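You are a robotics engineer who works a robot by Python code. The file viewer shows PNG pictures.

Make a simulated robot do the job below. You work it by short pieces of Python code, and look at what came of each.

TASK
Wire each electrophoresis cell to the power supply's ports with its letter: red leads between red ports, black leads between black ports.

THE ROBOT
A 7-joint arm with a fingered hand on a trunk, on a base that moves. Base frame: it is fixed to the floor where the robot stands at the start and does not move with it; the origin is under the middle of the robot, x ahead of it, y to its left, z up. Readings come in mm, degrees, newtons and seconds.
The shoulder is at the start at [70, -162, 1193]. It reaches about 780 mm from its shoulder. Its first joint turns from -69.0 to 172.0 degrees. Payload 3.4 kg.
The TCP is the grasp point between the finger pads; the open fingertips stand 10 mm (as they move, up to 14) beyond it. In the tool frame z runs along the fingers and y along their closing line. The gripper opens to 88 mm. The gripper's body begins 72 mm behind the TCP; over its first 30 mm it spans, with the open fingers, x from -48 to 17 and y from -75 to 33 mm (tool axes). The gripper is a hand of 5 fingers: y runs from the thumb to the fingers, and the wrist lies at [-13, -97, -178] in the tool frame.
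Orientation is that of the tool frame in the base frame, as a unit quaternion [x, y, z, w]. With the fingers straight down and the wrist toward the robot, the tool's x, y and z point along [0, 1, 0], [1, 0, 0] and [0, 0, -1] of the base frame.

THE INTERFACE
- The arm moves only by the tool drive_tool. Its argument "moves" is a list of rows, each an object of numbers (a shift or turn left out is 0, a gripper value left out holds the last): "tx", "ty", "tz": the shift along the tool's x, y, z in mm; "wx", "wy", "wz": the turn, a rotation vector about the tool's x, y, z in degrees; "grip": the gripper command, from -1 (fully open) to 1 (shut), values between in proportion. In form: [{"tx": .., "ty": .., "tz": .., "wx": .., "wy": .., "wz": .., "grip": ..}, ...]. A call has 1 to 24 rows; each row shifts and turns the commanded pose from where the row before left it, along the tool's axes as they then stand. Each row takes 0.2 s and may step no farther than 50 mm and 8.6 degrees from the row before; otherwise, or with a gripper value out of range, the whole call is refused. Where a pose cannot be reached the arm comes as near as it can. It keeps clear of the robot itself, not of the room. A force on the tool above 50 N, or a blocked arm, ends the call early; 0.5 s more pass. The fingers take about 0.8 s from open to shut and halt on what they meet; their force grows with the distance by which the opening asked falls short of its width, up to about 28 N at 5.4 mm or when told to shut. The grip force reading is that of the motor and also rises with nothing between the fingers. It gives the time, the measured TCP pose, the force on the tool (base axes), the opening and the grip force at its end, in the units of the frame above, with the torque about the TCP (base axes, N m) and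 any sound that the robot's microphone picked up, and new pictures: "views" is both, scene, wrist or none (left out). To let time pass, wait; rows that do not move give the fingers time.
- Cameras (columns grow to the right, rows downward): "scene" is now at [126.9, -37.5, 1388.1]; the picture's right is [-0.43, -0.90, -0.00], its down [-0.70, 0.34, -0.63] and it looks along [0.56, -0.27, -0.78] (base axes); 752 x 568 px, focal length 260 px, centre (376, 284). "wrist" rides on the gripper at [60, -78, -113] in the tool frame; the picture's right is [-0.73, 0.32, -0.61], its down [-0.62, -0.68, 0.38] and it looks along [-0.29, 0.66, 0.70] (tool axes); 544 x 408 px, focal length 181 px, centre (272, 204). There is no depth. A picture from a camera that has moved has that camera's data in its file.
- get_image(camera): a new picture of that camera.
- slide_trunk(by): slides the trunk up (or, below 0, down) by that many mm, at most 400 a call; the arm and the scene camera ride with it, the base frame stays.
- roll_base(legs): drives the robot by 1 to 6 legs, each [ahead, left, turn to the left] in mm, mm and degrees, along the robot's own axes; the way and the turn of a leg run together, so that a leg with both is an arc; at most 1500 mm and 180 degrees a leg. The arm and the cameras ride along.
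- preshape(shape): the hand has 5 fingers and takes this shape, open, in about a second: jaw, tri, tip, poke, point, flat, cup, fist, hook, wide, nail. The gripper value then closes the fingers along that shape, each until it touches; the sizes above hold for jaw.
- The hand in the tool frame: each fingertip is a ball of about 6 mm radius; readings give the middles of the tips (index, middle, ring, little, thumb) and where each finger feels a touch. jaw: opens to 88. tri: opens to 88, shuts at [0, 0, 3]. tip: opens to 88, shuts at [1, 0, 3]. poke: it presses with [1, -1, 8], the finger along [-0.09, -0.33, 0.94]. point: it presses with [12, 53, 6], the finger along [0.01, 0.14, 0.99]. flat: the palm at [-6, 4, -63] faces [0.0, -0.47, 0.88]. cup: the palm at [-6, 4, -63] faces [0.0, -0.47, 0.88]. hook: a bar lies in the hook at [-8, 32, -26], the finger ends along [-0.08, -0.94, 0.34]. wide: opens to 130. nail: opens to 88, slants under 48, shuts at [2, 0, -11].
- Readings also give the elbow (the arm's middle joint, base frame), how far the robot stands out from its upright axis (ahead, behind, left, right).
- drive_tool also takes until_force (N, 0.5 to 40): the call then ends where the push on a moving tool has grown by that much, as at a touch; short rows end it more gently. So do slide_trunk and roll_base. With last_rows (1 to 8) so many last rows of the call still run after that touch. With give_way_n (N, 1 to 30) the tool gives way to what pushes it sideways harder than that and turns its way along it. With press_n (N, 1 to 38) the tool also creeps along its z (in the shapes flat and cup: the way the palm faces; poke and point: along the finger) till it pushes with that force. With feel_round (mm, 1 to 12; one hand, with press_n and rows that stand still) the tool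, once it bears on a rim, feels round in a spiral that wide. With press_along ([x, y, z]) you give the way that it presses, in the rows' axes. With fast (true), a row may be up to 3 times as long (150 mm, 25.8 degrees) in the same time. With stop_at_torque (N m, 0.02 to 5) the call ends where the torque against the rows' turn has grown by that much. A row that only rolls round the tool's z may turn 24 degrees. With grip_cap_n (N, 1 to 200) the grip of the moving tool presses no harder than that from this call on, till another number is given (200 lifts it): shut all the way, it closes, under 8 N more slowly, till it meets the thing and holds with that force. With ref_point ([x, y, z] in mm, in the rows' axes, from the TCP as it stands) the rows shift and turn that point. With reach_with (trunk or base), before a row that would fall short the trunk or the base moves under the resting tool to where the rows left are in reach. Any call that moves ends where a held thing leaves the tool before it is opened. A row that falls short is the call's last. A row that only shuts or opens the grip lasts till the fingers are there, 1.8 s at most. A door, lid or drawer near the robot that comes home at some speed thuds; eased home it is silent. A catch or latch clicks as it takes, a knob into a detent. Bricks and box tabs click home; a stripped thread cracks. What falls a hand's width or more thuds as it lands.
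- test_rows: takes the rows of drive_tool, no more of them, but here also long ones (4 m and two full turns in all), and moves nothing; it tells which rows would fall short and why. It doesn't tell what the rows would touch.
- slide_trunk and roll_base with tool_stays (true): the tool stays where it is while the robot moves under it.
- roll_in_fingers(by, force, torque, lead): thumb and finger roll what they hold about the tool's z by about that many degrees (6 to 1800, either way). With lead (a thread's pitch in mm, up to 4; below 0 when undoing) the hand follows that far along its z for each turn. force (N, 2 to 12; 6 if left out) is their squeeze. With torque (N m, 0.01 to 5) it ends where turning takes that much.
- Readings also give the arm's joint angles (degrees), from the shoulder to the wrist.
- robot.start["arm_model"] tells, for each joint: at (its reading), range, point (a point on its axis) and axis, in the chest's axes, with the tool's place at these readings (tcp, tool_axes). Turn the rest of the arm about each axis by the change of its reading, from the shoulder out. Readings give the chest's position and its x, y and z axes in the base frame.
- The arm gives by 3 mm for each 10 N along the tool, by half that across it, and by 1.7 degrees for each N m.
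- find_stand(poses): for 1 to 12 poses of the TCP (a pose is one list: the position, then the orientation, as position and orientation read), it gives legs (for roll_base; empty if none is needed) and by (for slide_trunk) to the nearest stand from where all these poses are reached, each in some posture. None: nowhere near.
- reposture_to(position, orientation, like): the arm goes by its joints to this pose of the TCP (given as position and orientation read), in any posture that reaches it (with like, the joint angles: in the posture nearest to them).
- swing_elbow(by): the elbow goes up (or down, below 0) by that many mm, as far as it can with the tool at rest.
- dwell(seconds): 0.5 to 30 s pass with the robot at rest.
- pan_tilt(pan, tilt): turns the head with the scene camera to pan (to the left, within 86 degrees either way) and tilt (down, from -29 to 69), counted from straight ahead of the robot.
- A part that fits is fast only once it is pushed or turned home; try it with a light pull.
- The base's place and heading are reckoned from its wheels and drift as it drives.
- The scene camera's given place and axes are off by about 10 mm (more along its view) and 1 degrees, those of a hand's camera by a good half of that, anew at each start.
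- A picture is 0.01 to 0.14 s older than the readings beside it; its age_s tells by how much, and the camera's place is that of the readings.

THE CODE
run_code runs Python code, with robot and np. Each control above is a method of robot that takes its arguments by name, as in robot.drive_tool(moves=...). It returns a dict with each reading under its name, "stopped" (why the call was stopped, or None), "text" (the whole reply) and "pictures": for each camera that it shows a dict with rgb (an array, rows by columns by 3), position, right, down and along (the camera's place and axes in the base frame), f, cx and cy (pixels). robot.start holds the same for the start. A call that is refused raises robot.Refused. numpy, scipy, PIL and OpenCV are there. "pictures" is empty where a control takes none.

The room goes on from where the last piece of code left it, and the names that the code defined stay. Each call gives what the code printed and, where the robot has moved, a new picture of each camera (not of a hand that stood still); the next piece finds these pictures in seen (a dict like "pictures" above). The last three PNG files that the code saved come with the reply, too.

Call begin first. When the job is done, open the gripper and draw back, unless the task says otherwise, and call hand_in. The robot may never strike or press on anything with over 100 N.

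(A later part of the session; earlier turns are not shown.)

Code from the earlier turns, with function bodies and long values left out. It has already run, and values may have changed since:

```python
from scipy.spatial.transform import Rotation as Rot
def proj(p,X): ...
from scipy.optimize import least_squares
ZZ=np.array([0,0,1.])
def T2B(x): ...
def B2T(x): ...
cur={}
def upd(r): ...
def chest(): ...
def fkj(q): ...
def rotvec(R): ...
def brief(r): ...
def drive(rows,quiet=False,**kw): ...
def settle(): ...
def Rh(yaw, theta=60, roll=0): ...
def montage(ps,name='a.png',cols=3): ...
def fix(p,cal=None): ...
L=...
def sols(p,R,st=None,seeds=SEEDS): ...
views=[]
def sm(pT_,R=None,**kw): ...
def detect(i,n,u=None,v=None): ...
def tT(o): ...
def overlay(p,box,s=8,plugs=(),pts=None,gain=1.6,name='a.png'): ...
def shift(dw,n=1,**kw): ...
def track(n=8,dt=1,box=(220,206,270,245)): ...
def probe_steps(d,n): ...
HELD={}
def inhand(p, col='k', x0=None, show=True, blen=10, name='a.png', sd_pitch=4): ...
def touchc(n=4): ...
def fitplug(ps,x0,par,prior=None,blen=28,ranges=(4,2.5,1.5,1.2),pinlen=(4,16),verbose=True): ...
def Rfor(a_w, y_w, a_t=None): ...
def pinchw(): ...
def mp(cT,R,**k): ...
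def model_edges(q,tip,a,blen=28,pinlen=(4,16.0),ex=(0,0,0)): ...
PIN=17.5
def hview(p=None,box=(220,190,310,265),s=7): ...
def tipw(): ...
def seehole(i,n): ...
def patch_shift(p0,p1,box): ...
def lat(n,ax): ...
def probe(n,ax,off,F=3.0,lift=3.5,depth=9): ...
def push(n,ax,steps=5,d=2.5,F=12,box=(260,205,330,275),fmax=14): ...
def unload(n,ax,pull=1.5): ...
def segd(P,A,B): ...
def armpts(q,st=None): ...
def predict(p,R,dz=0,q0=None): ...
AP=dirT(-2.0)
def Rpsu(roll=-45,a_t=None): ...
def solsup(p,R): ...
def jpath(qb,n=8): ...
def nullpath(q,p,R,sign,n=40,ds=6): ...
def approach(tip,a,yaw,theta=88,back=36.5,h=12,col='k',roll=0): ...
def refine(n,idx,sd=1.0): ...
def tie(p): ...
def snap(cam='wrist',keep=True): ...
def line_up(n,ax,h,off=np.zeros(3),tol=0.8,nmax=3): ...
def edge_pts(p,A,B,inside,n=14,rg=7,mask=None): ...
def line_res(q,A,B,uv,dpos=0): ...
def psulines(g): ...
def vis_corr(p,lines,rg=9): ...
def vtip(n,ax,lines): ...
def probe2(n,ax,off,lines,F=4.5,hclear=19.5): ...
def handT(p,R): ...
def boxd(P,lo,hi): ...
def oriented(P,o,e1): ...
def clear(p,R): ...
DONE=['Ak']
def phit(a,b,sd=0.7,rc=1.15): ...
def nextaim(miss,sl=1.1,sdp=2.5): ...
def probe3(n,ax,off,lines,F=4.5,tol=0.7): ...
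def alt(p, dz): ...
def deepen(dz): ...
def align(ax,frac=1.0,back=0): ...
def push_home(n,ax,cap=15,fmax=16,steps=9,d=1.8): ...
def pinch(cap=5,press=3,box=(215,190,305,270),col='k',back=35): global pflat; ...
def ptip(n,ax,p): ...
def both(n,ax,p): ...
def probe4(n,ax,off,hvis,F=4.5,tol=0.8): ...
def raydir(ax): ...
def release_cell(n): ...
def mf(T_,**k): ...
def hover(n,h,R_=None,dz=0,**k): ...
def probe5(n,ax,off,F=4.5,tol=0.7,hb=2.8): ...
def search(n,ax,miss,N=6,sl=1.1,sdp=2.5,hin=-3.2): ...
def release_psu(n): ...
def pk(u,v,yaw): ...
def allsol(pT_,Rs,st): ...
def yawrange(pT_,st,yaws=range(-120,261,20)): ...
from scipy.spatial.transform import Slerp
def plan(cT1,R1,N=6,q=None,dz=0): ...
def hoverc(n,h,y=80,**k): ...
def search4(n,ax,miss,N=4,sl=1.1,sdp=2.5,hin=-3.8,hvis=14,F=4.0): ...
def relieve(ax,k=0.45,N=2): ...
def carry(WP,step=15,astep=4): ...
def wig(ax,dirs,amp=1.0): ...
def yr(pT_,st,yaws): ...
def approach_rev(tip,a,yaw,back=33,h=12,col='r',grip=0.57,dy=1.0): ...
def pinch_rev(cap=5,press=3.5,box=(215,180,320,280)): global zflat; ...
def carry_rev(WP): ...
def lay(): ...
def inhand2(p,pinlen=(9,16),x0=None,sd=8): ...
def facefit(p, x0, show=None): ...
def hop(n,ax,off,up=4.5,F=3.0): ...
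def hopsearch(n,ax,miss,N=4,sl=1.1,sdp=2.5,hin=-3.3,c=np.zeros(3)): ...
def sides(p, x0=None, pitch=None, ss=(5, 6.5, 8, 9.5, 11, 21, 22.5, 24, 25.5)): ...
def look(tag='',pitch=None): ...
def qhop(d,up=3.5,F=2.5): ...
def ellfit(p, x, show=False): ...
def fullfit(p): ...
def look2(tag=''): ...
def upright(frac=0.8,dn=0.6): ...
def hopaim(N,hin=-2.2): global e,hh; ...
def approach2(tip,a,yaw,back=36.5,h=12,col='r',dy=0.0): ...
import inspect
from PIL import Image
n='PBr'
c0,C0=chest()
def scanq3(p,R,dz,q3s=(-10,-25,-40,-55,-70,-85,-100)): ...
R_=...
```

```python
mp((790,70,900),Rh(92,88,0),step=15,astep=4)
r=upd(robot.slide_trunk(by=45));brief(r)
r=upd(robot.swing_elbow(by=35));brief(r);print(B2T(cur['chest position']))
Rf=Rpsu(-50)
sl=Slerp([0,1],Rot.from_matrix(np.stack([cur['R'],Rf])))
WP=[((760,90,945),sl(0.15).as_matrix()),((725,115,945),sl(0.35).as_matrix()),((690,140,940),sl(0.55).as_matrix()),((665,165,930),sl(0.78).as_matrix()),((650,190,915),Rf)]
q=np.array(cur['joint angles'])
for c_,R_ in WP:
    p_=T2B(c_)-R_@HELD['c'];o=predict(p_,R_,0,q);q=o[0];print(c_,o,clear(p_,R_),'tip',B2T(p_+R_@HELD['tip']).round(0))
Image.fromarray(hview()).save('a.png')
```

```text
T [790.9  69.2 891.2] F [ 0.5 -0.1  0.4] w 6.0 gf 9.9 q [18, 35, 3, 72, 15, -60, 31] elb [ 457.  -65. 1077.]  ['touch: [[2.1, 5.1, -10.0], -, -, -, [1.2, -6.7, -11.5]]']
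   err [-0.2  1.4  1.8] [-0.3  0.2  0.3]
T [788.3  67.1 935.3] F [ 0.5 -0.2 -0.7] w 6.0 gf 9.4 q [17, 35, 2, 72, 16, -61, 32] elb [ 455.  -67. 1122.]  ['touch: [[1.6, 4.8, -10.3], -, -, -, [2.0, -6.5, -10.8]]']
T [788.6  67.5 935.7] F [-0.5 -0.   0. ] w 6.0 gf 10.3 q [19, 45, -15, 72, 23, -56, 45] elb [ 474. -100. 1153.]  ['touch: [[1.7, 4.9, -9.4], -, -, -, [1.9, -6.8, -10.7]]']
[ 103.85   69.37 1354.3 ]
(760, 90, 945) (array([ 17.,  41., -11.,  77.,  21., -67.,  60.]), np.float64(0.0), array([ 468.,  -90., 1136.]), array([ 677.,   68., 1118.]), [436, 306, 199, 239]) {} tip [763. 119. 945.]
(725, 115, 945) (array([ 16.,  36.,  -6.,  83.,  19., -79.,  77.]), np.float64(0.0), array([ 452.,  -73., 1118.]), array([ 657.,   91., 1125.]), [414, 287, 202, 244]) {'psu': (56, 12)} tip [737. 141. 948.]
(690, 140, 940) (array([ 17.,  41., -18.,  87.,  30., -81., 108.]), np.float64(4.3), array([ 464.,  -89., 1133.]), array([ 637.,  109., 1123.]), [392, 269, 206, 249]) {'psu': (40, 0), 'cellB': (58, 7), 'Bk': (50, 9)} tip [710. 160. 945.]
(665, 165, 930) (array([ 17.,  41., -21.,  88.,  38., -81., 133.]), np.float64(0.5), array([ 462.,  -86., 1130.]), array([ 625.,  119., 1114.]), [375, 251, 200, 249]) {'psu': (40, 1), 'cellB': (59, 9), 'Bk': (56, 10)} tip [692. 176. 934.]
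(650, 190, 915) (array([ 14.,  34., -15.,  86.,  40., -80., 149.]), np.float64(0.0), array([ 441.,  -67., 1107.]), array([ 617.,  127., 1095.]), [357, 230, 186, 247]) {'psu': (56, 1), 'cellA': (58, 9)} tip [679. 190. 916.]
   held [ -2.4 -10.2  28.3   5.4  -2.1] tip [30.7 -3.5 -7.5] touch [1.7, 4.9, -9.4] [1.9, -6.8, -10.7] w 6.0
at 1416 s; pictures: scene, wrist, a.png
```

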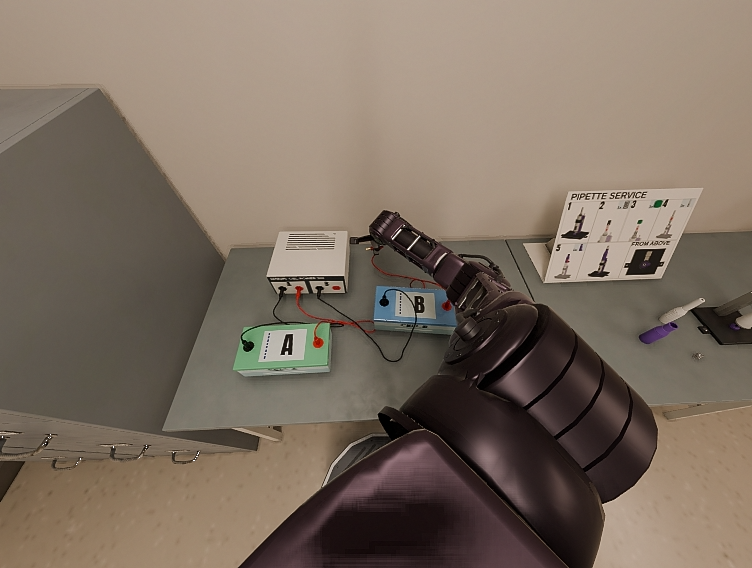

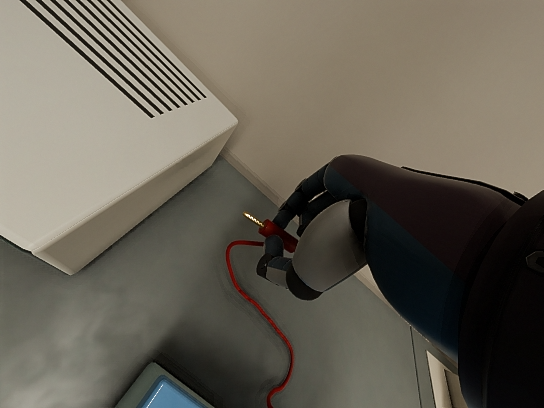

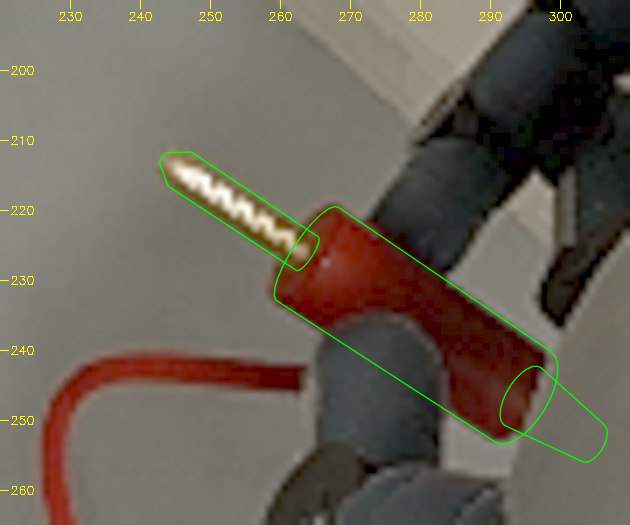

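```python
r=upd(robot.slide_trunk(by=40,tool_stays=True));brief(r)
r=upd(robot.swing_elbow(by=25));brief(r);print(B2T(cur['chest position']))
q=np.array(cur['joint angles']);ok=True
for c_,R_ in WP:
    p_=T2B(c_)-R_@HELD['c'];o=predict(p_,R_,0,q);q=o[0];print(c_,o,clear(p_,R_));ok&=o[1]<1
ims=[]
if ok:
    carry(WP[:3]);montage(ims,cols=3)
```

```text
T [789.1  68.4 936.1] F [-0.7  0.9 -0.7] w 6.0 gf 10.1 q [20, 42, -16, 63, 21, -49, 44] elb [ 473.  -80. 1181.]  ['touch: [[2.1, 5.3, -9.9], -, -, -, [2.1, -6.8, -11.2]]']
T [788.3  69.9 936.5] F [ 0.2 -0.1 -0.2] w 6.0 gf 9.8 q [24, 48, -32, 63, 26, -46, 54] elb [ 490.  -94. 1204.]  ['touch: [[2.0, 4.9, -10.6], -, -, -, [2.0, -6.5, -10.7]]']
[ 103.89   69.28 1394.  ]
(760, 90, 945) (array([ 21.,  45., -27.,  69.,  25., -57.,  69.]), np.float64(0.0), array([ 482.,  -92., 1191.]), array([ 677.,   68., 1118.]), [436, 306, 202, 263]) {}
(725, 115, 945) (array([ 18.,  41., -21.,  75.,  25., -68.,  87.]), np.float64(0.0), array([ 469.,  -84., 1175.]), array([ 657.,   91., 1125.]), [414, 288, 208, 268]) {'psu': (56, 12)}
(690, 140, 940) (array([ 15.,  36., -15.,  80.,  26., -76., 104.]), np.float64(0.0), array([ 450.,  -72., 1155.]), array([ 637.,  109., 1123.]), [392, 269, 209, 270]) {'psu': (40, 0), 'cellB': (58, 7), 'Bk': (50, 9)}
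(665, 165, 930) (array([ 14.,  29.,  -8.,  80.,  27., -80., 121.]), np.float64(0.0), array([ 428.,  -53., 1135.]), array([ 625.,  119., 1114.]), [375, 251, 202, 272]) {'psu': (40, 1), 'cellB': (59, 9), 'Bk': (56, 10)}
(650, 190, 915) (array([ 13.,  21.,  -1.,  77.,  28., -79., 136.]), np.float64(0.0), array([ 406.,  -27., 1119.]), array([ 617.,  127., 1095.]), [357, 230, 189, 277]) {'psu': (56, 1), 'cellA': (58, 9)}
(760, 90, 945) {}
   q [ 21.  45. -27.  69.  25. -57.  68.] F [-0.1  0.3 -1.3]
   held [ -2.5 -10.2  28.6   4.8  -2.3] tip [31.1 -3.7 -7.8] touch [1.8, 4.6, -10.6] [1.7, -7.4, -11.1] w 6.0
(725, 115, 945) {'psu': (56, 12)}
   q [ 18.  41. -21.  76.  24. -68.  86.] F [ 0.2 -0.7 -0.6]
   held [ -2.5 -10.1  28.6   3.6  -3.1] tip [31.1 -4.1 -8.3] touch [1.5, 5.1, -9.9] [1.5, -6.7, -11.2] w 6.0
(690, 140, 940) {'psu': (40, 0), 'cellB': (58, 7), 'Bk': (50, 9)}
   q [ 16.  37. -18.  79.  27. -75. 105.] F [ 0.2 -0.  -0.2]
   held [ -2.6 -10.3  28.5   5.6  -2.4] tip [30.9 -3.7 -7.5] touch [1.6, 4.3, -10.7] [2.4, -7.3, -11.3] w 6.0
at 1424 s; pictures: scene, wrist, a.png
```

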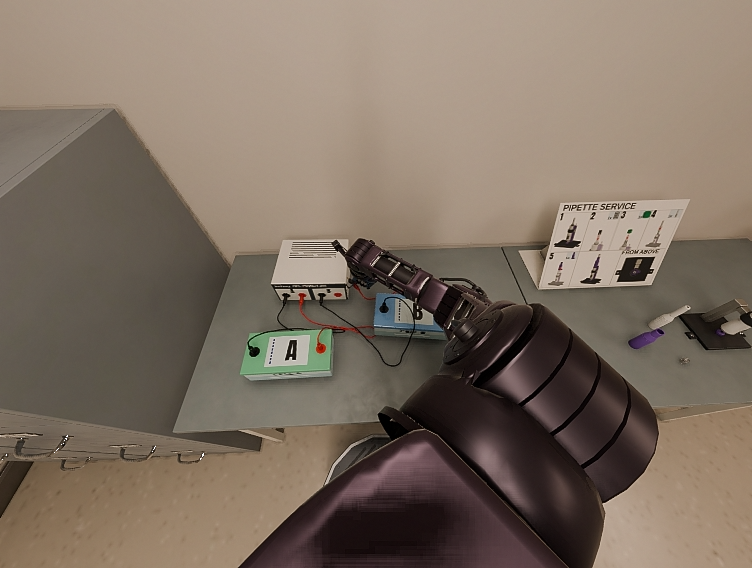

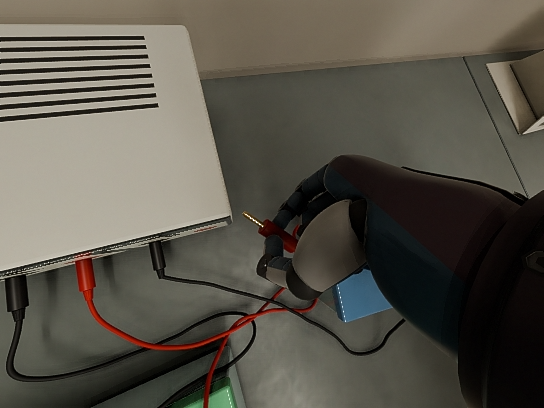

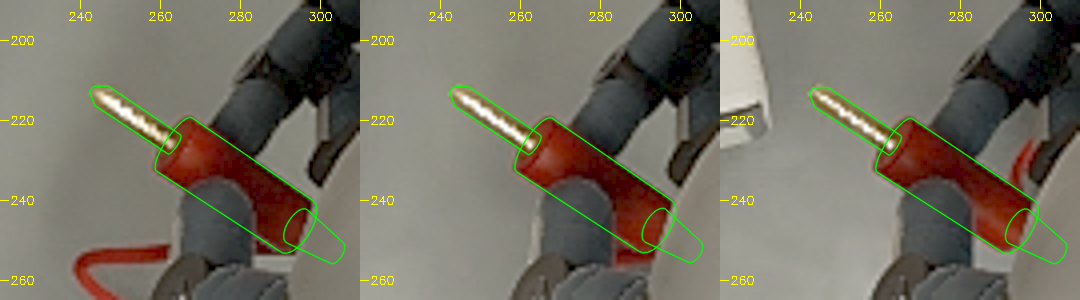

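```python
r=upd(robot.swing_elbow(by=30));brief(r)
q=np.array(cur['joint angles']);ok=True
for c_,R_ in WP[3:]:
    p_=T2B(c_)-R_@HELD['c'];o=predict(p_,R_,0,q);q=o[0];print(c_,o,clear(p_,R_));ok&=o[1]<1
ims=[]
if ok:
    carry(WP[3:]);montage(ims,cols=2)
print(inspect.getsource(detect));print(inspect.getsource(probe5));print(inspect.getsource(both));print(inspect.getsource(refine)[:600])
```

```text
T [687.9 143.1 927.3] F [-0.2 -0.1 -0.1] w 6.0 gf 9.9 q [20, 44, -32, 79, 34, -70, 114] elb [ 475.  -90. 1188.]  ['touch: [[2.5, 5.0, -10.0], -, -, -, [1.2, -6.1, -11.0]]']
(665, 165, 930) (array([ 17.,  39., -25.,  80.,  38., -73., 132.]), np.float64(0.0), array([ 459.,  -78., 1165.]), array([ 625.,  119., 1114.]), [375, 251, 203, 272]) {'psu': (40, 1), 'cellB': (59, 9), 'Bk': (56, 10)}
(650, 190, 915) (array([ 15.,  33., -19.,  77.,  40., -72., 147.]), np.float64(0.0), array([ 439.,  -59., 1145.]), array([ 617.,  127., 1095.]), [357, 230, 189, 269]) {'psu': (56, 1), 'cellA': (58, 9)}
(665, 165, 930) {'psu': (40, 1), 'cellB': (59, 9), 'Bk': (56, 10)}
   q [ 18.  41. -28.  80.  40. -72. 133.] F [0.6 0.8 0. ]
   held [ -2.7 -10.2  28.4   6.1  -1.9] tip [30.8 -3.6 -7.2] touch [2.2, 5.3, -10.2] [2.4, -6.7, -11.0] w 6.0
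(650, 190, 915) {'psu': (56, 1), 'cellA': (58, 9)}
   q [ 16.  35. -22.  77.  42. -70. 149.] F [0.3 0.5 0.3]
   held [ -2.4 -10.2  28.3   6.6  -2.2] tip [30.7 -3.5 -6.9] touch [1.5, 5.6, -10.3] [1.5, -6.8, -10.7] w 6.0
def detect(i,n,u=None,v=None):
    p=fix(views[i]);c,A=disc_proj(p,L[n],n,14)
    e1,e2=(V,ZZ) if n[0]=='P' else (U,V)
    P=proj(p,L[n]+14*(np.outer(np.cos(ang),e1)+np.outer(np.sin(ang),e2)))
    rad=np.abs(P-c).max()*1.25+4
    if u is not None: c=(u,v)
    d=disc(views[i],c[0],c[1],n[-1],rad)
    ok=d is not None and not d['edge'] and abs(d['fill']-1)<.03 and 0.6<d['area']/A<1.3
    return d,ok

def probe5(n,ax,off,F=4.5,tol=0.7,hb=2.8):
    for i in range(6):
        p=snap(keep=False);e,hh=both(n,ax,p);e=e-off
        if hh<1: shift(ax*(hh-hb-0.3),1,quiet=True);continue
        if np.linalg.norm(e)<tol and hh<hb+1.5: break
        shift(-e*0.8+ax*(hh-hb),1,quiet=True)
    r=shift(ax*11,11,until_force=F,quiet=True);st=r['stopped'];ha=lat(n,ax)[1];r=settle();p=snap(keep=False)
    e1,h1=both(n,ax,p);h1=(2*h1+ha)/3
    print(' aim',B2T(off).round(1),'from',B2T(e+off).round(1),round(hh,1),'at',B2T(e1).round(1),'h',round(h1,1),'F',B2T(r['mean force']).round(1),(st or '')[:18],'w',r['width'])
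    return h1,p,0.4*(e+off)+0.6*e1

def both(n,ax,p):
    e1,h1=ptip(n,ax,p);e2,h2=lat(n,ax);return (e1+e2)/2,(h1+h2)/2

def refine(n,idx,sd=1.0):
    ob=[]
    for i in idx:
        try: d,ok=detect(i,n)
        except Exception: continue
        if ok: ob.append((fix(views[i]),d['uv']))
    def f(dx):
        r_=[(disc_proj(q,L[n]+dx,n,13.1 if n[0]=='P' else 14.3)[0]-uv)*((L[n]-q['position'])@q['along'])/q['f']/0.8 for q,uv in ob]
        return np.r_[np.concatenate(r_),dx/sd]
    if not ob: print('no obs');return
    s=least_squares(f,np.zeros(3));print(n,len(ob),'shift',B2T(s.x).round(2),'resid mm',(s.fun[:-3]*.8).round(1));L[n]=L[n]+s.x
at 1428 s; pictures: scene, wrist, a.png
```

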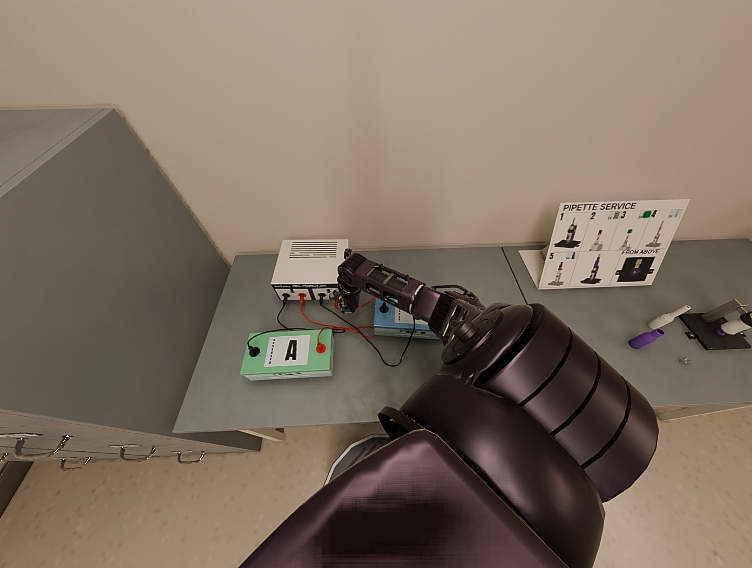

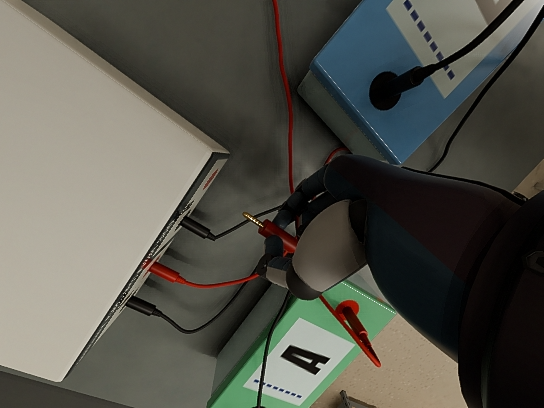

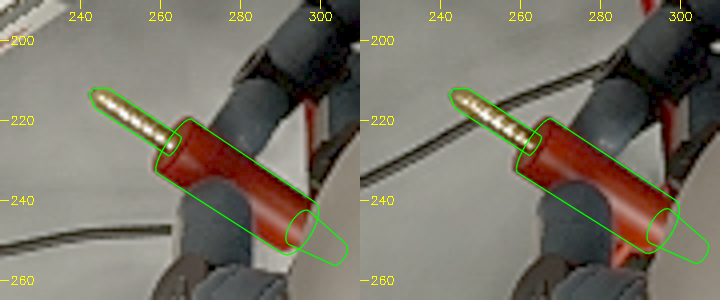

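```python
n='PBr';ax=AP
r=upd(robot.swing_elbow(by=20));brief(r)
r=upd(robot.slide_trunk(by=-25));brief(r)
idx=[];ims=[]
for h,dz in ((50,50),(50,22),(34,22),(32,0)):
    hover(n,h,Rpsu(-48),dz=dz,quiet=True);r=settle();brief(r);p=snap();idx.append(len(views)-1);seehole(idx[-1],n)
    c=proj(fix(p),L[n]);ims.append(overlay(p,(c[0]-35,c[1]-35,c[0]-35+70,c[1]-35+70),6,pts=[L[n]],gain=1.8,name=None))
ims=[i[:410,:410] for i in ims]
montage(ims,cols=4)
```

```text
T [647.2 198.  906.5] F [ 0.   0.2 -1.1] w 6.0 gf 9.7 q [20, 40, -34, 77, 48, -65, 155] elb [ 467.  -76. 1169.]  ['touch: [[2.3, 4.5, -9.2], -, -, -, [2.3, -7.1, -10.9]]']
T [648.  198.7 882.4] F [-0.7  0.6 -0.2] w 6.0 gf 10.0 q [20, 40, -34, 77, 48, -64, 154] elb [ 463.  -75. 1145.]  ['touch: [[2.0, 4.8, -10.0], -, -, -, [2.0, -7.3, -10.7]]']
{'cellA': (33, 9)} (array([ 20.,  39., -35.,  79.,  45., -68., 158.]), np.float64(0.0), array([ 463.,  -66., 1143.]))
T [634.5 206.9 881.5] F [ 0.2  0.2 -0.2] w 6.0 gf 9.9 q [20, 39, -35, 79, 45, -68, 159] elb [ 463.  -65. 1145.]  ['touch: [[1.8, 5.5, -10.0], -, -, -, [2.0, -6.4, -11.0]]']
PBr view 274 resid px [-0.47 -0.53] area 1.06 ok True
{'table': (42, 5), 'cellA': (27, 8), 'cellB': (57, 3), 'PBk': (55, 12)} (array([ 20.,  36., -36.,  72.,  45., -63., 155.]), np.float64(0.0), array([ 457.,  -55., 1135.]))
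T [634.6 207.1 855.4] F [0.3 0.3 0.1] w 6.0 gf 9.9 q [20, 36, -36, 73, 44, -63, 156] elb [ 456.  -55. 1138.]  ['touch: [[2.4, 4.8, -9.9], -, -, -, [1.6, -6.2, -11.1]]']
PBr view 275 resid px [-1.26 -2.05] area 1.03 ok True
{'table': (42, 5), 'psu': (51, 14), 'cellA': (41, 8), 'cellB': (58, 3), 'PBk': (47, 12)} (array([ 23.,  35., -35.,  68.,  46., -63., 152.]), np.float64(0.0), array([ 463.,  -46., 1137.]))
T [651.2 205.8 853.1] F [-0.3 -0.2  0. ] w 6.0 gf 10.1 q [23, 35, -35, 67, 46, -63, 152] elb [ 460.  -48. 1137.]  ['touch: [[1.1, 5.7, -10.3], -, -, -, [1.6, -7.0, -10.2]]']
PBr view 276 resid px [-0.88 -4.48] area 1.23 ok True
{'table': (20, 5), 'psu': (49, 14), 'cellA': (43, 8), 'cellB': (57, 3), 'PBk': (36, 13)} (array([ 24.,  32., -36.,  60.,  46., -59., 148.]), np.float64(0.0), array([ 460.,  -32., 1133.]))
T [652.8 206.3 832. ] F [-0.1  0.   0. ] w 6.0 gf 9.9 q [24, 32, -36, 61, 46, -59, 148] elb [ 455.  -31. 1134.]  ['touch: [[2.5, 5.6, -9.5], -, -, -, [1.9, -6.9, -11.3]]']
PBr view 277 resid px [-2.51 -3.  ] area 1.22 ok True
at 1435 s; pictures: scene, wrist, a.png
```

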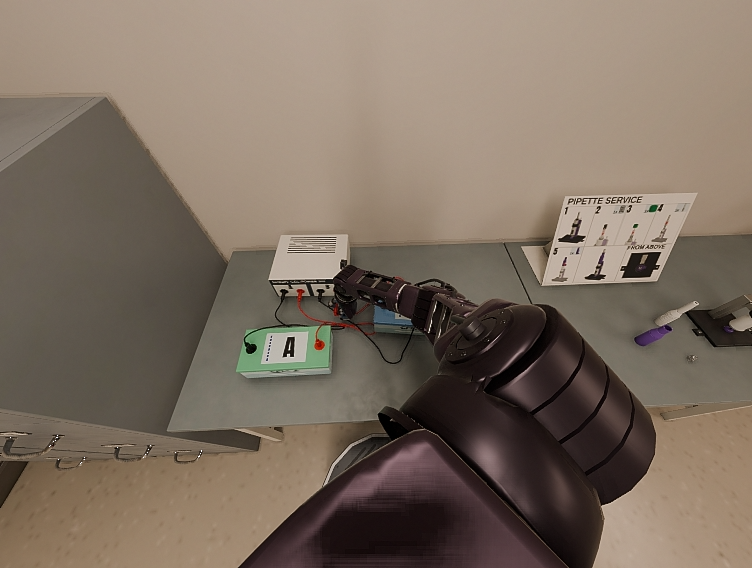

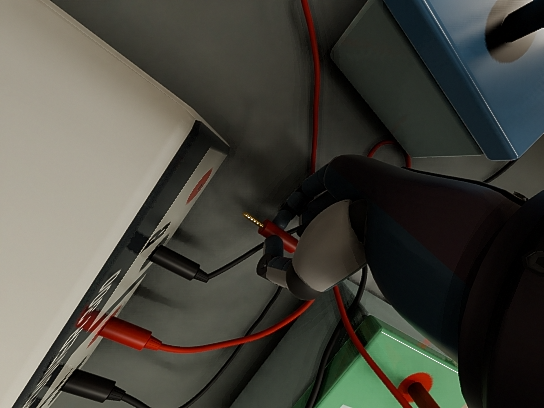

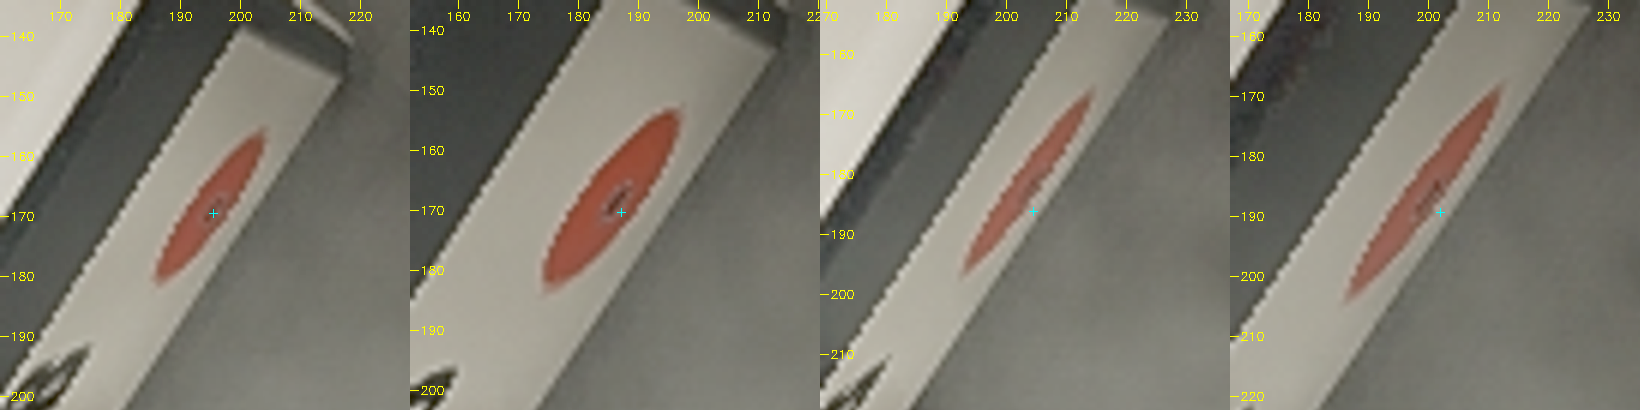

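```python
print(B2T(L[n]));refine(n,idx,sd=np.array([2,2,0.8]));print(B2T(L[n]))
print('raydir',B2T(raydir(ax)))
h1,ims,e1=probe4(n,ax,raydir(ax)*-3.0,hvis=24);montage(ims,cols=2)
```

```text
[714.44 198.59 840.83]
PBr 4 shift [ 1.56 -1.02 -0.15] resid mm [-0.5 -1.3  0.1 -0.3 -0.2  1.6  0.8  0.2]
[716.   197.57 840.68]
raydir [ 0.01  0.23 -0.97]
 held [ -2.6 -10.1  28.3   6.   -2.2] aim [-0.  -0.7  2.9] from [-0.  -0.9  2.8] at [-0.1 -1.6  3.3] h -5.8 F [-4.3 -0.5 -0.6]  w 6.2
at 1444 s; pictures: scene, wrist, a.png
```

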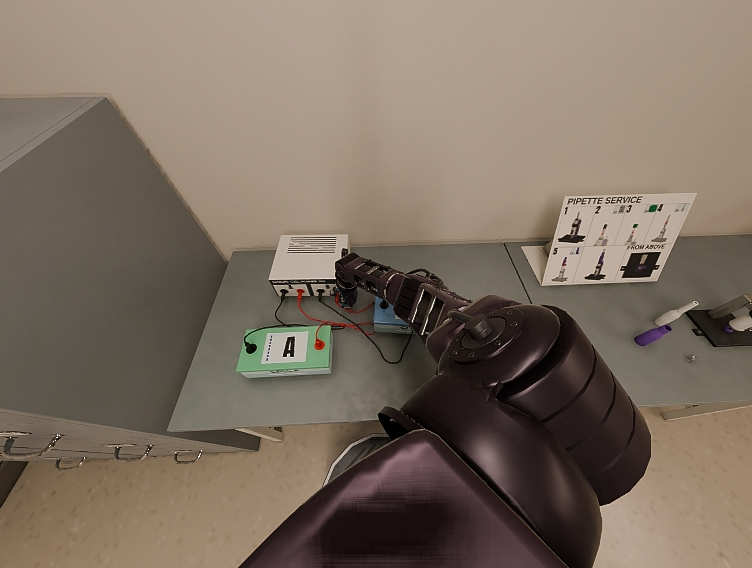

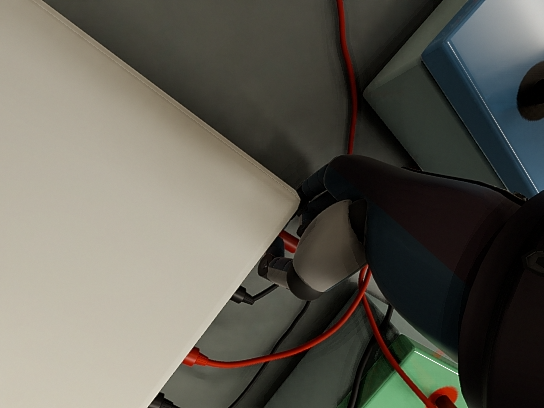

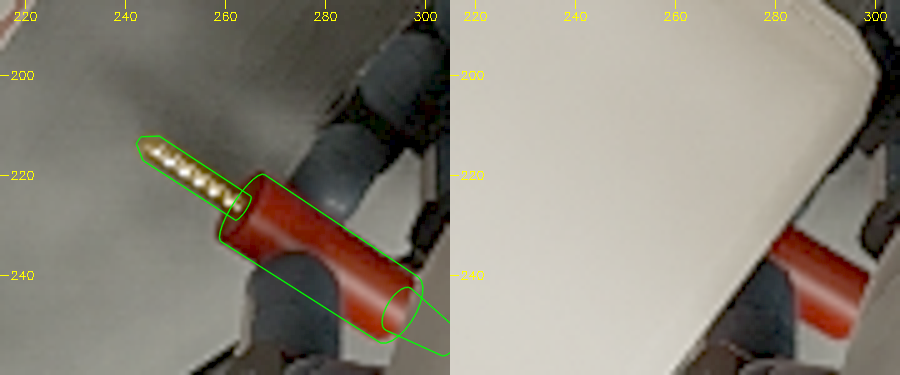

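```python
deepen(2.5);align(ax,0.4,6);relieve(ax);push(n,ax,2,d=2.2,F=7,fmax=9)
```

```text
held [30.21 -2.33 -5.08] [0.99 0.   0.17]
turn [ 0.15  1.23 -0.9 ]
T [693.2 204.5 834.5] F [-2.7 -0.1  0. ] w 6.2 gf 9.9 q [30, 30, -34, 47, 48, -56, 139] elb [ 471.   -1. 1146.]  ['touch: [[1.4, 4.8, -10.2], -, -, -, [0.9, -7.2, -11.0]]']
relieved [-2.8  0.2  0.9] h -6.4  [[2.0, 4.5, -9.7], None, None, None, [1.1, -7.0, -11.5]]
at [-0.  -0.2  0.1] h -9.7 F [-4.   0.2  0.6] tq [ 0.    0.07 -0.06]    w 6.2 10.5 [[1.7, 4.3, -10.4], None, None, None, [1.9, -6.9, -11.0]]
at [0.  0.8 0.2] h -11.6 F [-6.1  0.5  1.9] tq [-0.05  0.05 -0.  ]    w 6.0 10.0 [[2.0, 4.5, -10.1], None, None, None, [1.1, -7.6, -10.8]]
at 1449 s; pictures: scene, wrist, a.png
```

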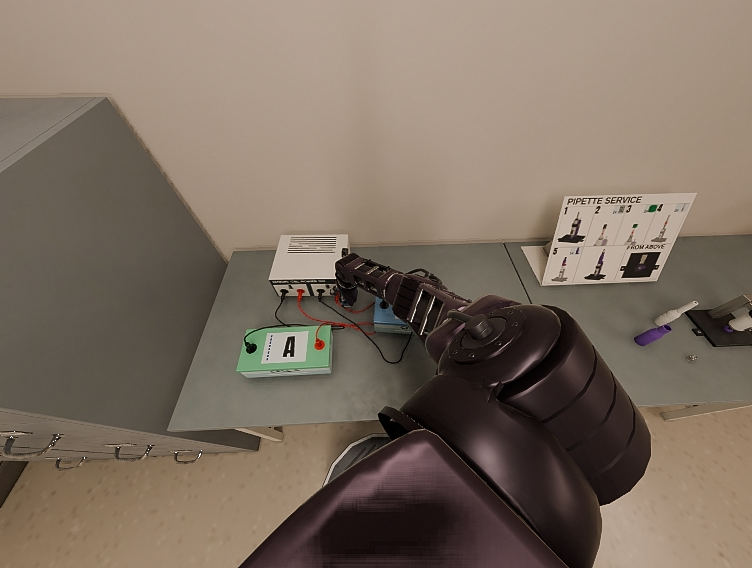

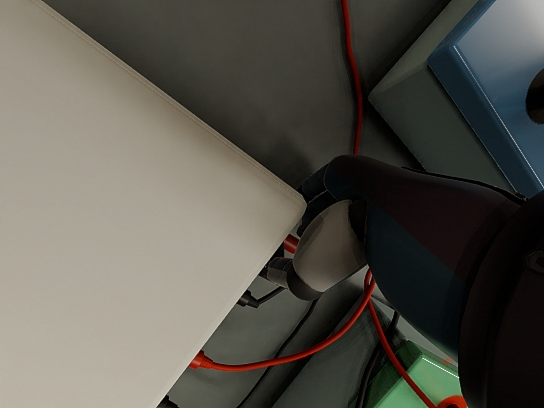

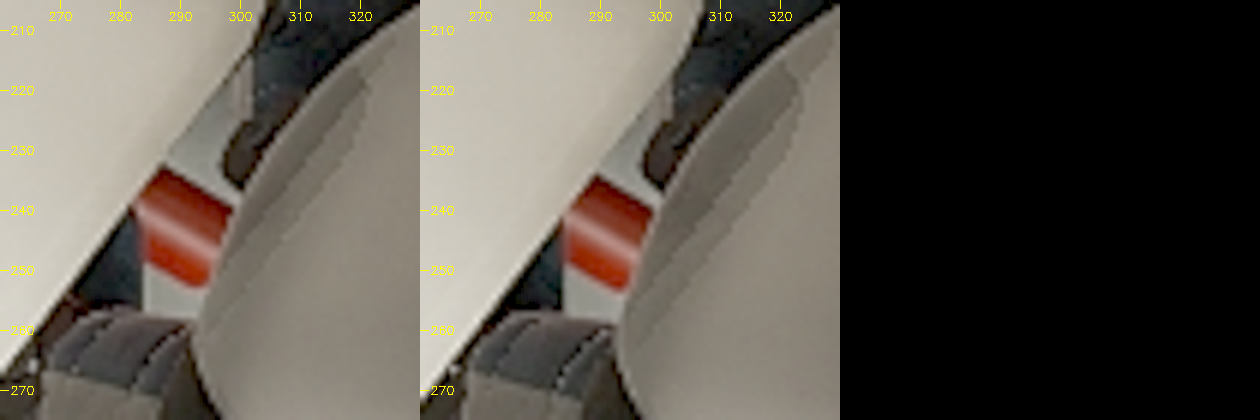

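```python
print(clear(cur['p'],cur['R']),clear(cur['p']+ax*7.5,cur['R']), 'axis in tool',cur['R'].T@ax)
relieve(ax)
r=drive([{'wz':1.0},{'wz':1.0},{},{}],ref_point=HELD['c'].tolist());print('axis in tool',cur['R'].T@ax)
s_=push_home(n,ax,cap=14,fmax=14,steps=7,d=1.7);print('snap',s_,clear(cur['p'],cur['R']))
```

```text
{'table': (21, 5), 'psu': (4, 14), 'PBk': (34, 13)} {'table': (21, 5), 'psu': (-3, 14), 'PBk': (34, 13)} axis in tool [ 0.99 -0.02  0.13]
relieved [-5.6  0.7  0.6] h -10.8  [[1.8, 4.3, -8.9], None, None, None, [1.3, -6.9, -10.7]]
T [697.7 204.  835.2] F [-5.8  1.   2.3] w 6.0 gf 9.5 q [32, 29, -34, 43, 50, -57, 137] elb [ 478.    6. 1147.]  ['touch: [[2.2, 3.8, -9.0], -, -, -, [1.9, -7.5, -10.3]]']
axis in tool [ 0.99 -0.06  0.13]
at [0. 0. 1.] h -11.8 F [-8.4  1.4  2.1] tq [-0.01  0.08 -0.03]  w 5.4 13.9 [1.6, 3.8, -9.4] [2.3, -6.7, -10.0]
at [-0.  -0.4  0.9] h -12.1 F [-10.3   0.8   2.7] tq [-0.04  0.08 -0.02]  w 5.4 14.5 [2.5, 3.3, -9.2] [1.7, -6.3, -9.8]
at [0.  0.4 0.9] h -15.5 F [-11.4   1.2   2.9] tq [-0.    0.12 -0.06]  w 5.4 13.8 [2.2, 4.0, -9.0] [2.0, -7.7, -9.4]
at [0.  0.7 0.8] h -15.8 F [-11.9   0.3   3.7] tq [-0.04  0.13 -0.02]  w 5.4 14.0 [1.5, 4.5, -9.2] [2.8, -7.5, -10.1]
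at [0.  0.4 1.1] h -18.6 F [-7.8  0.8  2. ] tq [ 0.04  0.11 -0.  ] snap w 5.2 14.0 [3.2, 3.3, -8.5] [1.5, -7.5, -9.5]
at [0.  0.4 1. ] h -19.1 F [-11.5   0.9   2.8] tq [ 0.01  0.13 -0.  ]  w 5.2 14.1 [2.1, 3.5, -8.3] [0.9, -7.0, -10.3]
snap True {'table': (23, 5), 'psu': (-4, 14), 'PBk': (34, 13)}
at 1460 s; pictures: scene, wrist
```

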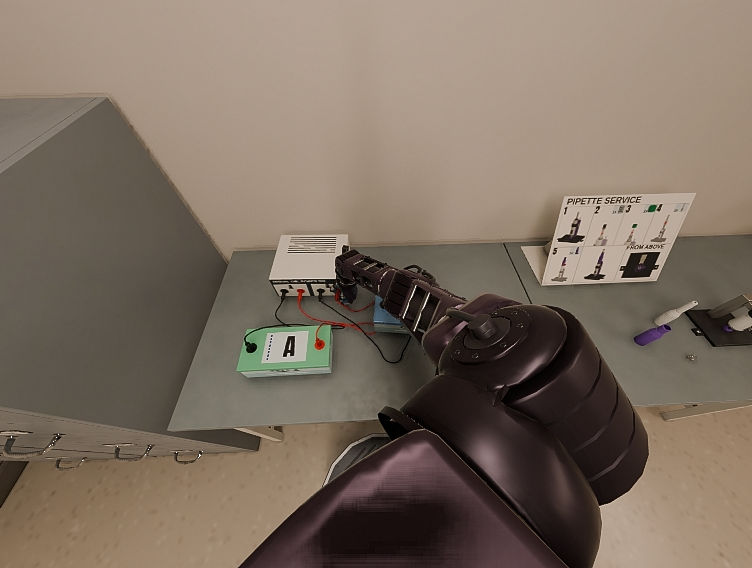

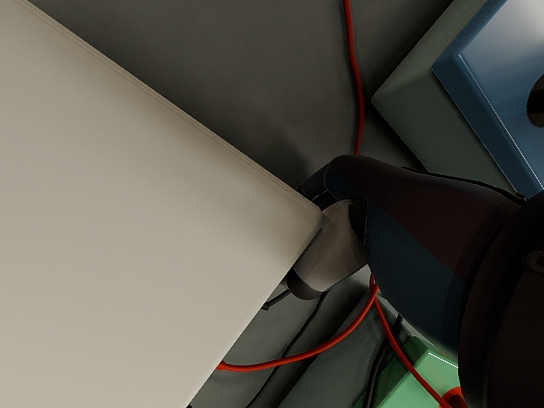

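```python
unload(n,ax,pull=1.5)
shift(ax*0.5,1,quiet=True)
r=drive([{'grip':0.8},{'grip':0.65},{},{}])
r=shift(-ax*4,2,until_force=3);r=drive([{'grip':0.45},{}])
r=shift(-ax*5-cur['R'][:,2]*22,6,until_force=3)
r=shift(-ax*38+ZZ*20,6,until_force=3);r=settle();brief(r)
DONE.append(n)
p=snap();overlay(p,(120,130,300,330),6,[(L[n]+ax*PIN,ax)],gain=1.8);
```

```text
h -19.1 F [-11.5   0.8   2.3] 
  h -18.7 F [-7.   1.   2.4] 
  h -16.2 F [-2.9  0.8  2.2] 
  h -16.1 F [-3.3  1.4  3.1] 
  h -15.7 F [-0.   2.4  2.4] 
  h -15.4 F [1.1 1.5 2.4] 
  h -15.2 F [1.7 1.5 2.9] 
T [701.  205.3 833.1] F [0.6 0.2 0.9] w 15.5 gf 0.1 q [32, 28, -34, 42, 50, -56, 137] elb [ 477.    7. 1148.]  
T [697.4 205.  833.3] F [-0.2 -0.2  0.2] w 15.5 gf 0.0 q [32, 29, -34, 44, 49, -57, 138] elb [ 475.    6. 1148.]  
T [697.4 204.8 833.2] F [-0.1  0.1  0. ] w 24.5 gf 0.0 q [31, 29, -34, 44, 49, -57, 138] elb [ 474.    8. 1145.]  
T [688.2 188.7 849.4] F [-0.5 -0.3  0.4] w 24.5 gf 0.0 q [27, 35, -35, 57, 50, -60, 145] elb [ 475.  -33. 1143.]  
T [649.  189.  871.3] F [ 0.5 -0.6  0.2] w 24.5 gf 0.0 q [20, 40, -35, 75, 47, -65, 156] elb [ 462.  -69. 1143.]  
T [649.1 188.5 868.9] F [-0.   0.3  0.4] w 24.5 gf 0.0 q [20, 39, -35, 75, 47, -65, 156] elb [ 462.  -69. 1143.]
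at 1474 s; pictures: scene, wrist, a.png
```

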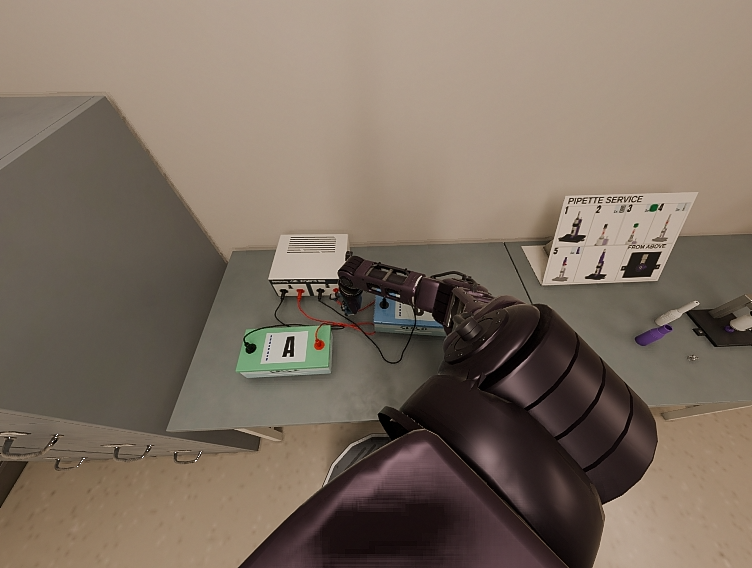

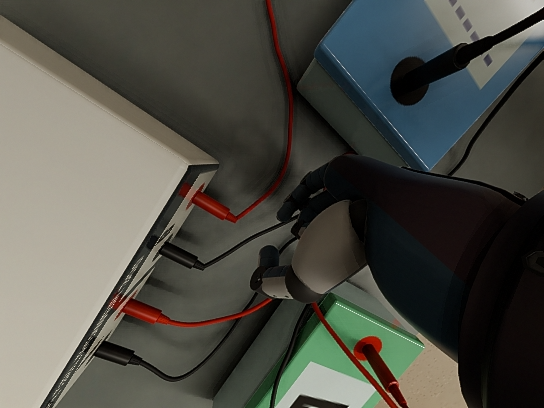

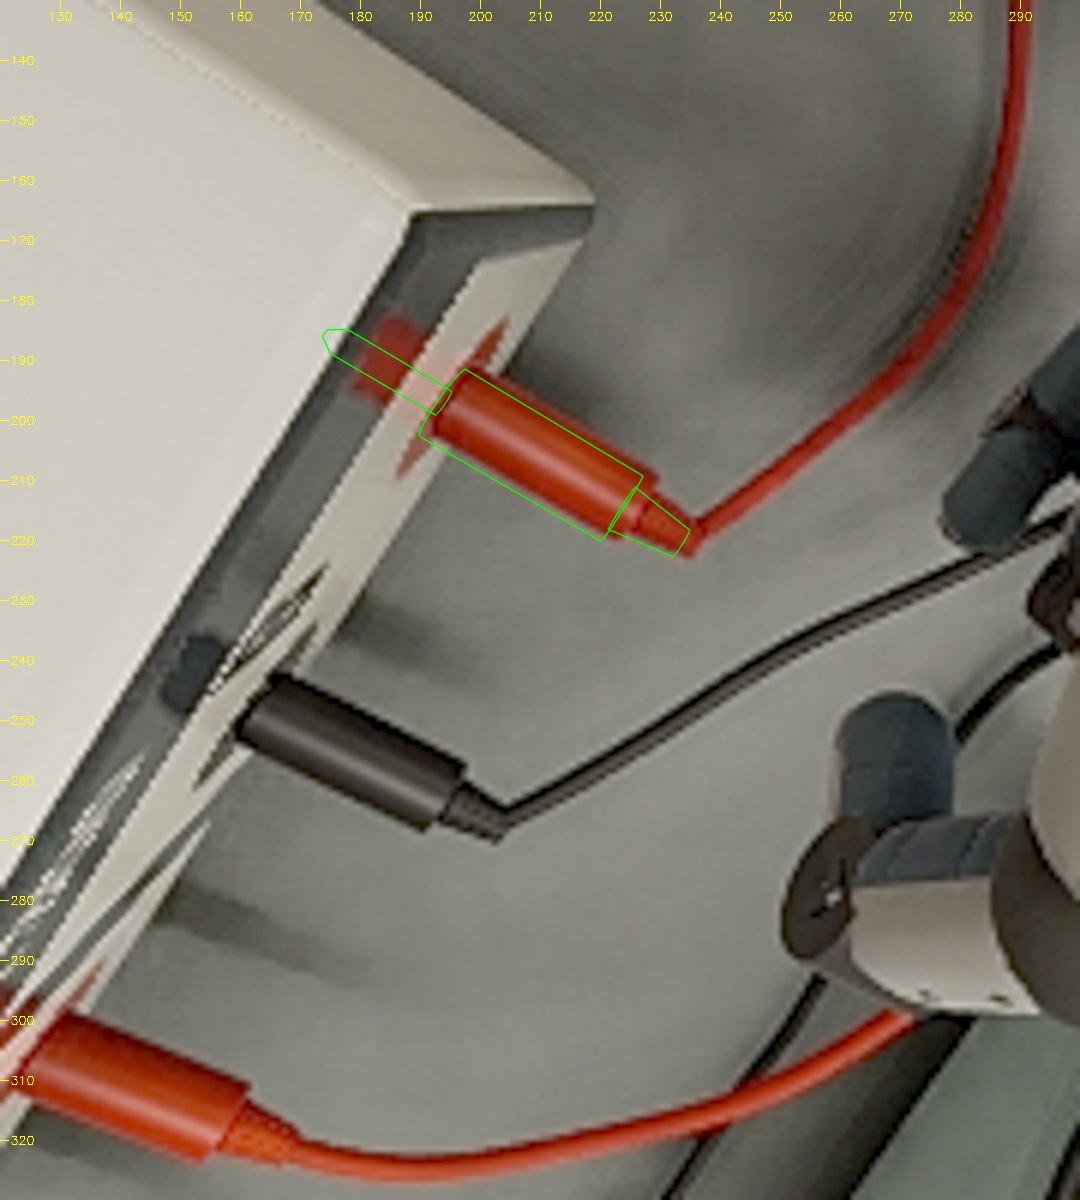

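```python
r=shift(ZZ*18+ax*11,3,until_force=3);r=settle();p=snap();print('cam',B2T(fix(p)['position']))
ims=[]
for m in ('PBr','PBk','PAr','PAk'):
    c=proj(fix(p),L[m]-AP*12);x0,y0=int(c[0])-32,int(c[1])-28
    if y0+56>408: y0=408-56
    ims.append(overlay(p,(x0,y0,x0+64,y0+56),9,gain=1.8,name=None))
montage(ims,cols=2)
```

```text
T [661.  189.7 886.3] F [-0.3  0.5 -0.7] w 24.5 gf 0.1 q [22, 41, -34, 76, 48, -67, 156] elb [ 468.  -68. 1151.]  
cam [ 704.82  149.01 1016.89]
at 1476 s; pictures: scene, wrist, a.png
```

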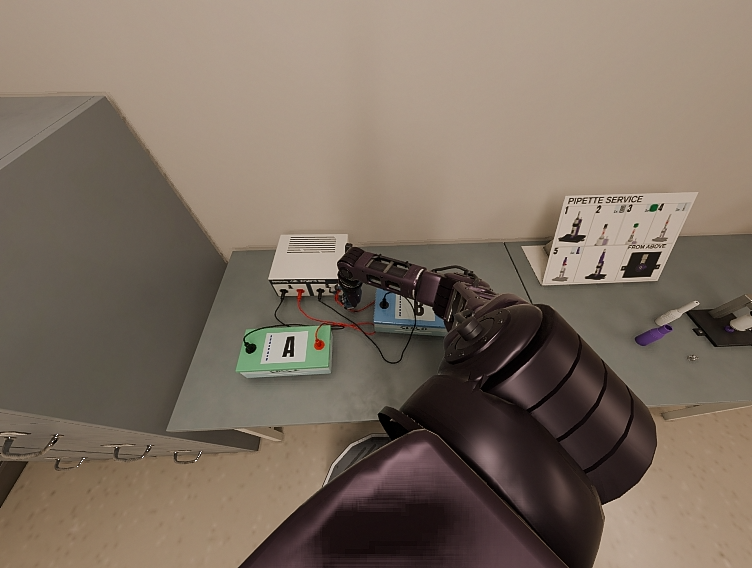

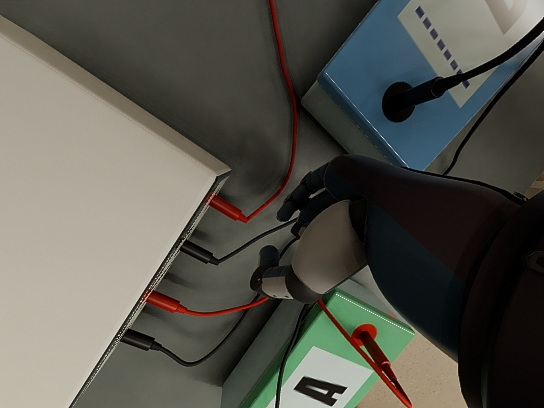

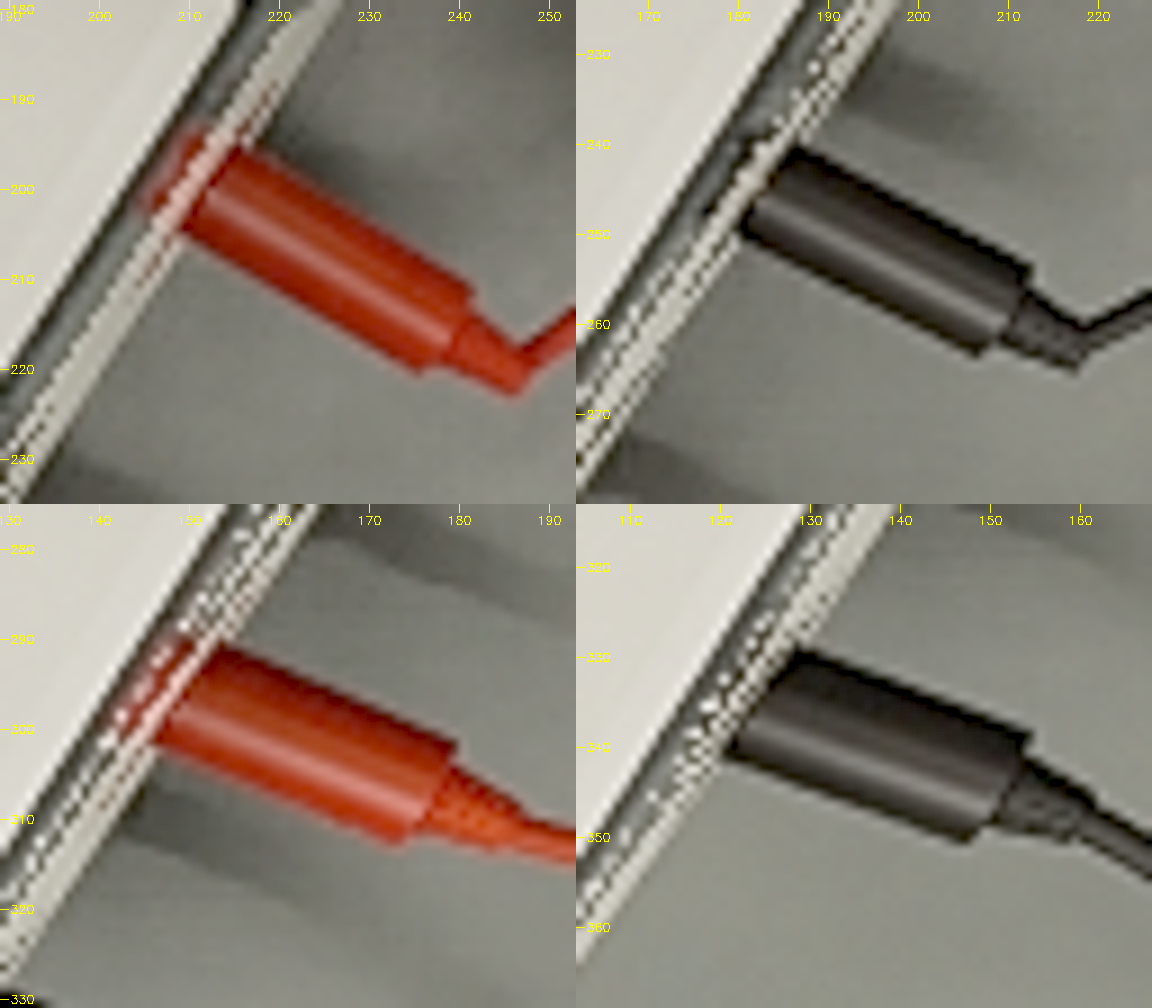

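```python
r=upd(robot.slide_trunk(by=78));brief(r)
p1=snap()
ims=[]
for m in ('Bk','Ar'):
    c=proj(fix(p1),L[m]+ZZ*12);print(m,c)
Rn=Rh(75,88,10)
sl=Slerp([0,1],Rot.from_matrix(np.stack([cur['R'],Rn])))
q=np.array(cur['joint angles'])
WP=[((690,170,990),sl(0.3).as_matrix()),((720,150,1020),sl(0.65).as_matrix()),((740,130,1040),Rn)]
ok=True
for c_,R_ in WP:
    o=predict(T2B(c_),R_,0,q);q=o[0];print(c_,o,clear(T2B(c_),R_));ok&=o[1]<1
if ok:
    for c_,R_ in WP: sm(c_,R_,step=20,astep=5)
    drive([{'grip':-1},{}])
```

```text
T [660.8 188.  963.5] F [-0.  -0.7  0.3] w 24.5 gf 0.1 q [22, 41, -34, 76, 49, -67, 156] elb [ 473.  -71. 1227.]  
Bk [351.21 121.8 ]
Ar [336.7  293.04]
(690, 170, 990) (array([ 31.,  44., -44.,  77.,  40., -75., 140.]), np.float64(0.0), array([ 498.,  -64., 1253.]), array([ 640.,  146., 1185.]), [402, 306, 280, 344]) {}
(720, 150, 1020) (array([ 38.,  48., -56.,  81.,  28., -78., 121.]), np.float64(0.0), array([ 516.,  -65., 1277.]), array([ 634.,  158., 1204.]), [405, 317, 301, 363]) {}
(740, 130, 1040) (array([ 41.,  53., -67.,  87.,  13., -75., 105.]), np.float64(0.0), array([ 523.,  -82., 1296.]), array([ 613.,  144., 1198.]), [404, 308, 292, 366]) {}
T [689.6 173.1 992.4] F [ 0.3  0.7 -0.5] w 24.5 gf 0.1 q [30, 44, -43, 77, 40, -75, 139] elb [ 496.  -62. 1254.]  
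   err [-0.4  3.1  2.4] [ 0.4 -0.   0.1]
T [ 720.6  150.1 1019.9] F [-0.2 -0.6  0.2] w 24.5 gf 0.1 q [41, 49, -62, 80, 30, -76, 124] elb [ 520.  -61. 1289.]  
   err [ 0.6  0.1 -0.1] [-0.3  0.  -0. ]
T [ 738.9  127.1 1039. ] F [-0.   0.8  0.1] w 24.5 gf 0.1 q [43, 54, -71, 87, 14, -74, 108] elb [ 528.  -79. 1304.]  
   err [-1.1 -2.9 -1. ] [ 0.2  0.2 -0.1]
T [ 739.1  126.7 1039.2] F [-0.  0.  0.] w 77.2 gf 0.0 q [43, 54, -71, 87, 14, -74, 108] elb [ 521.  -79. 1306.]
at 1488 s; pictures: scene, wrist
```

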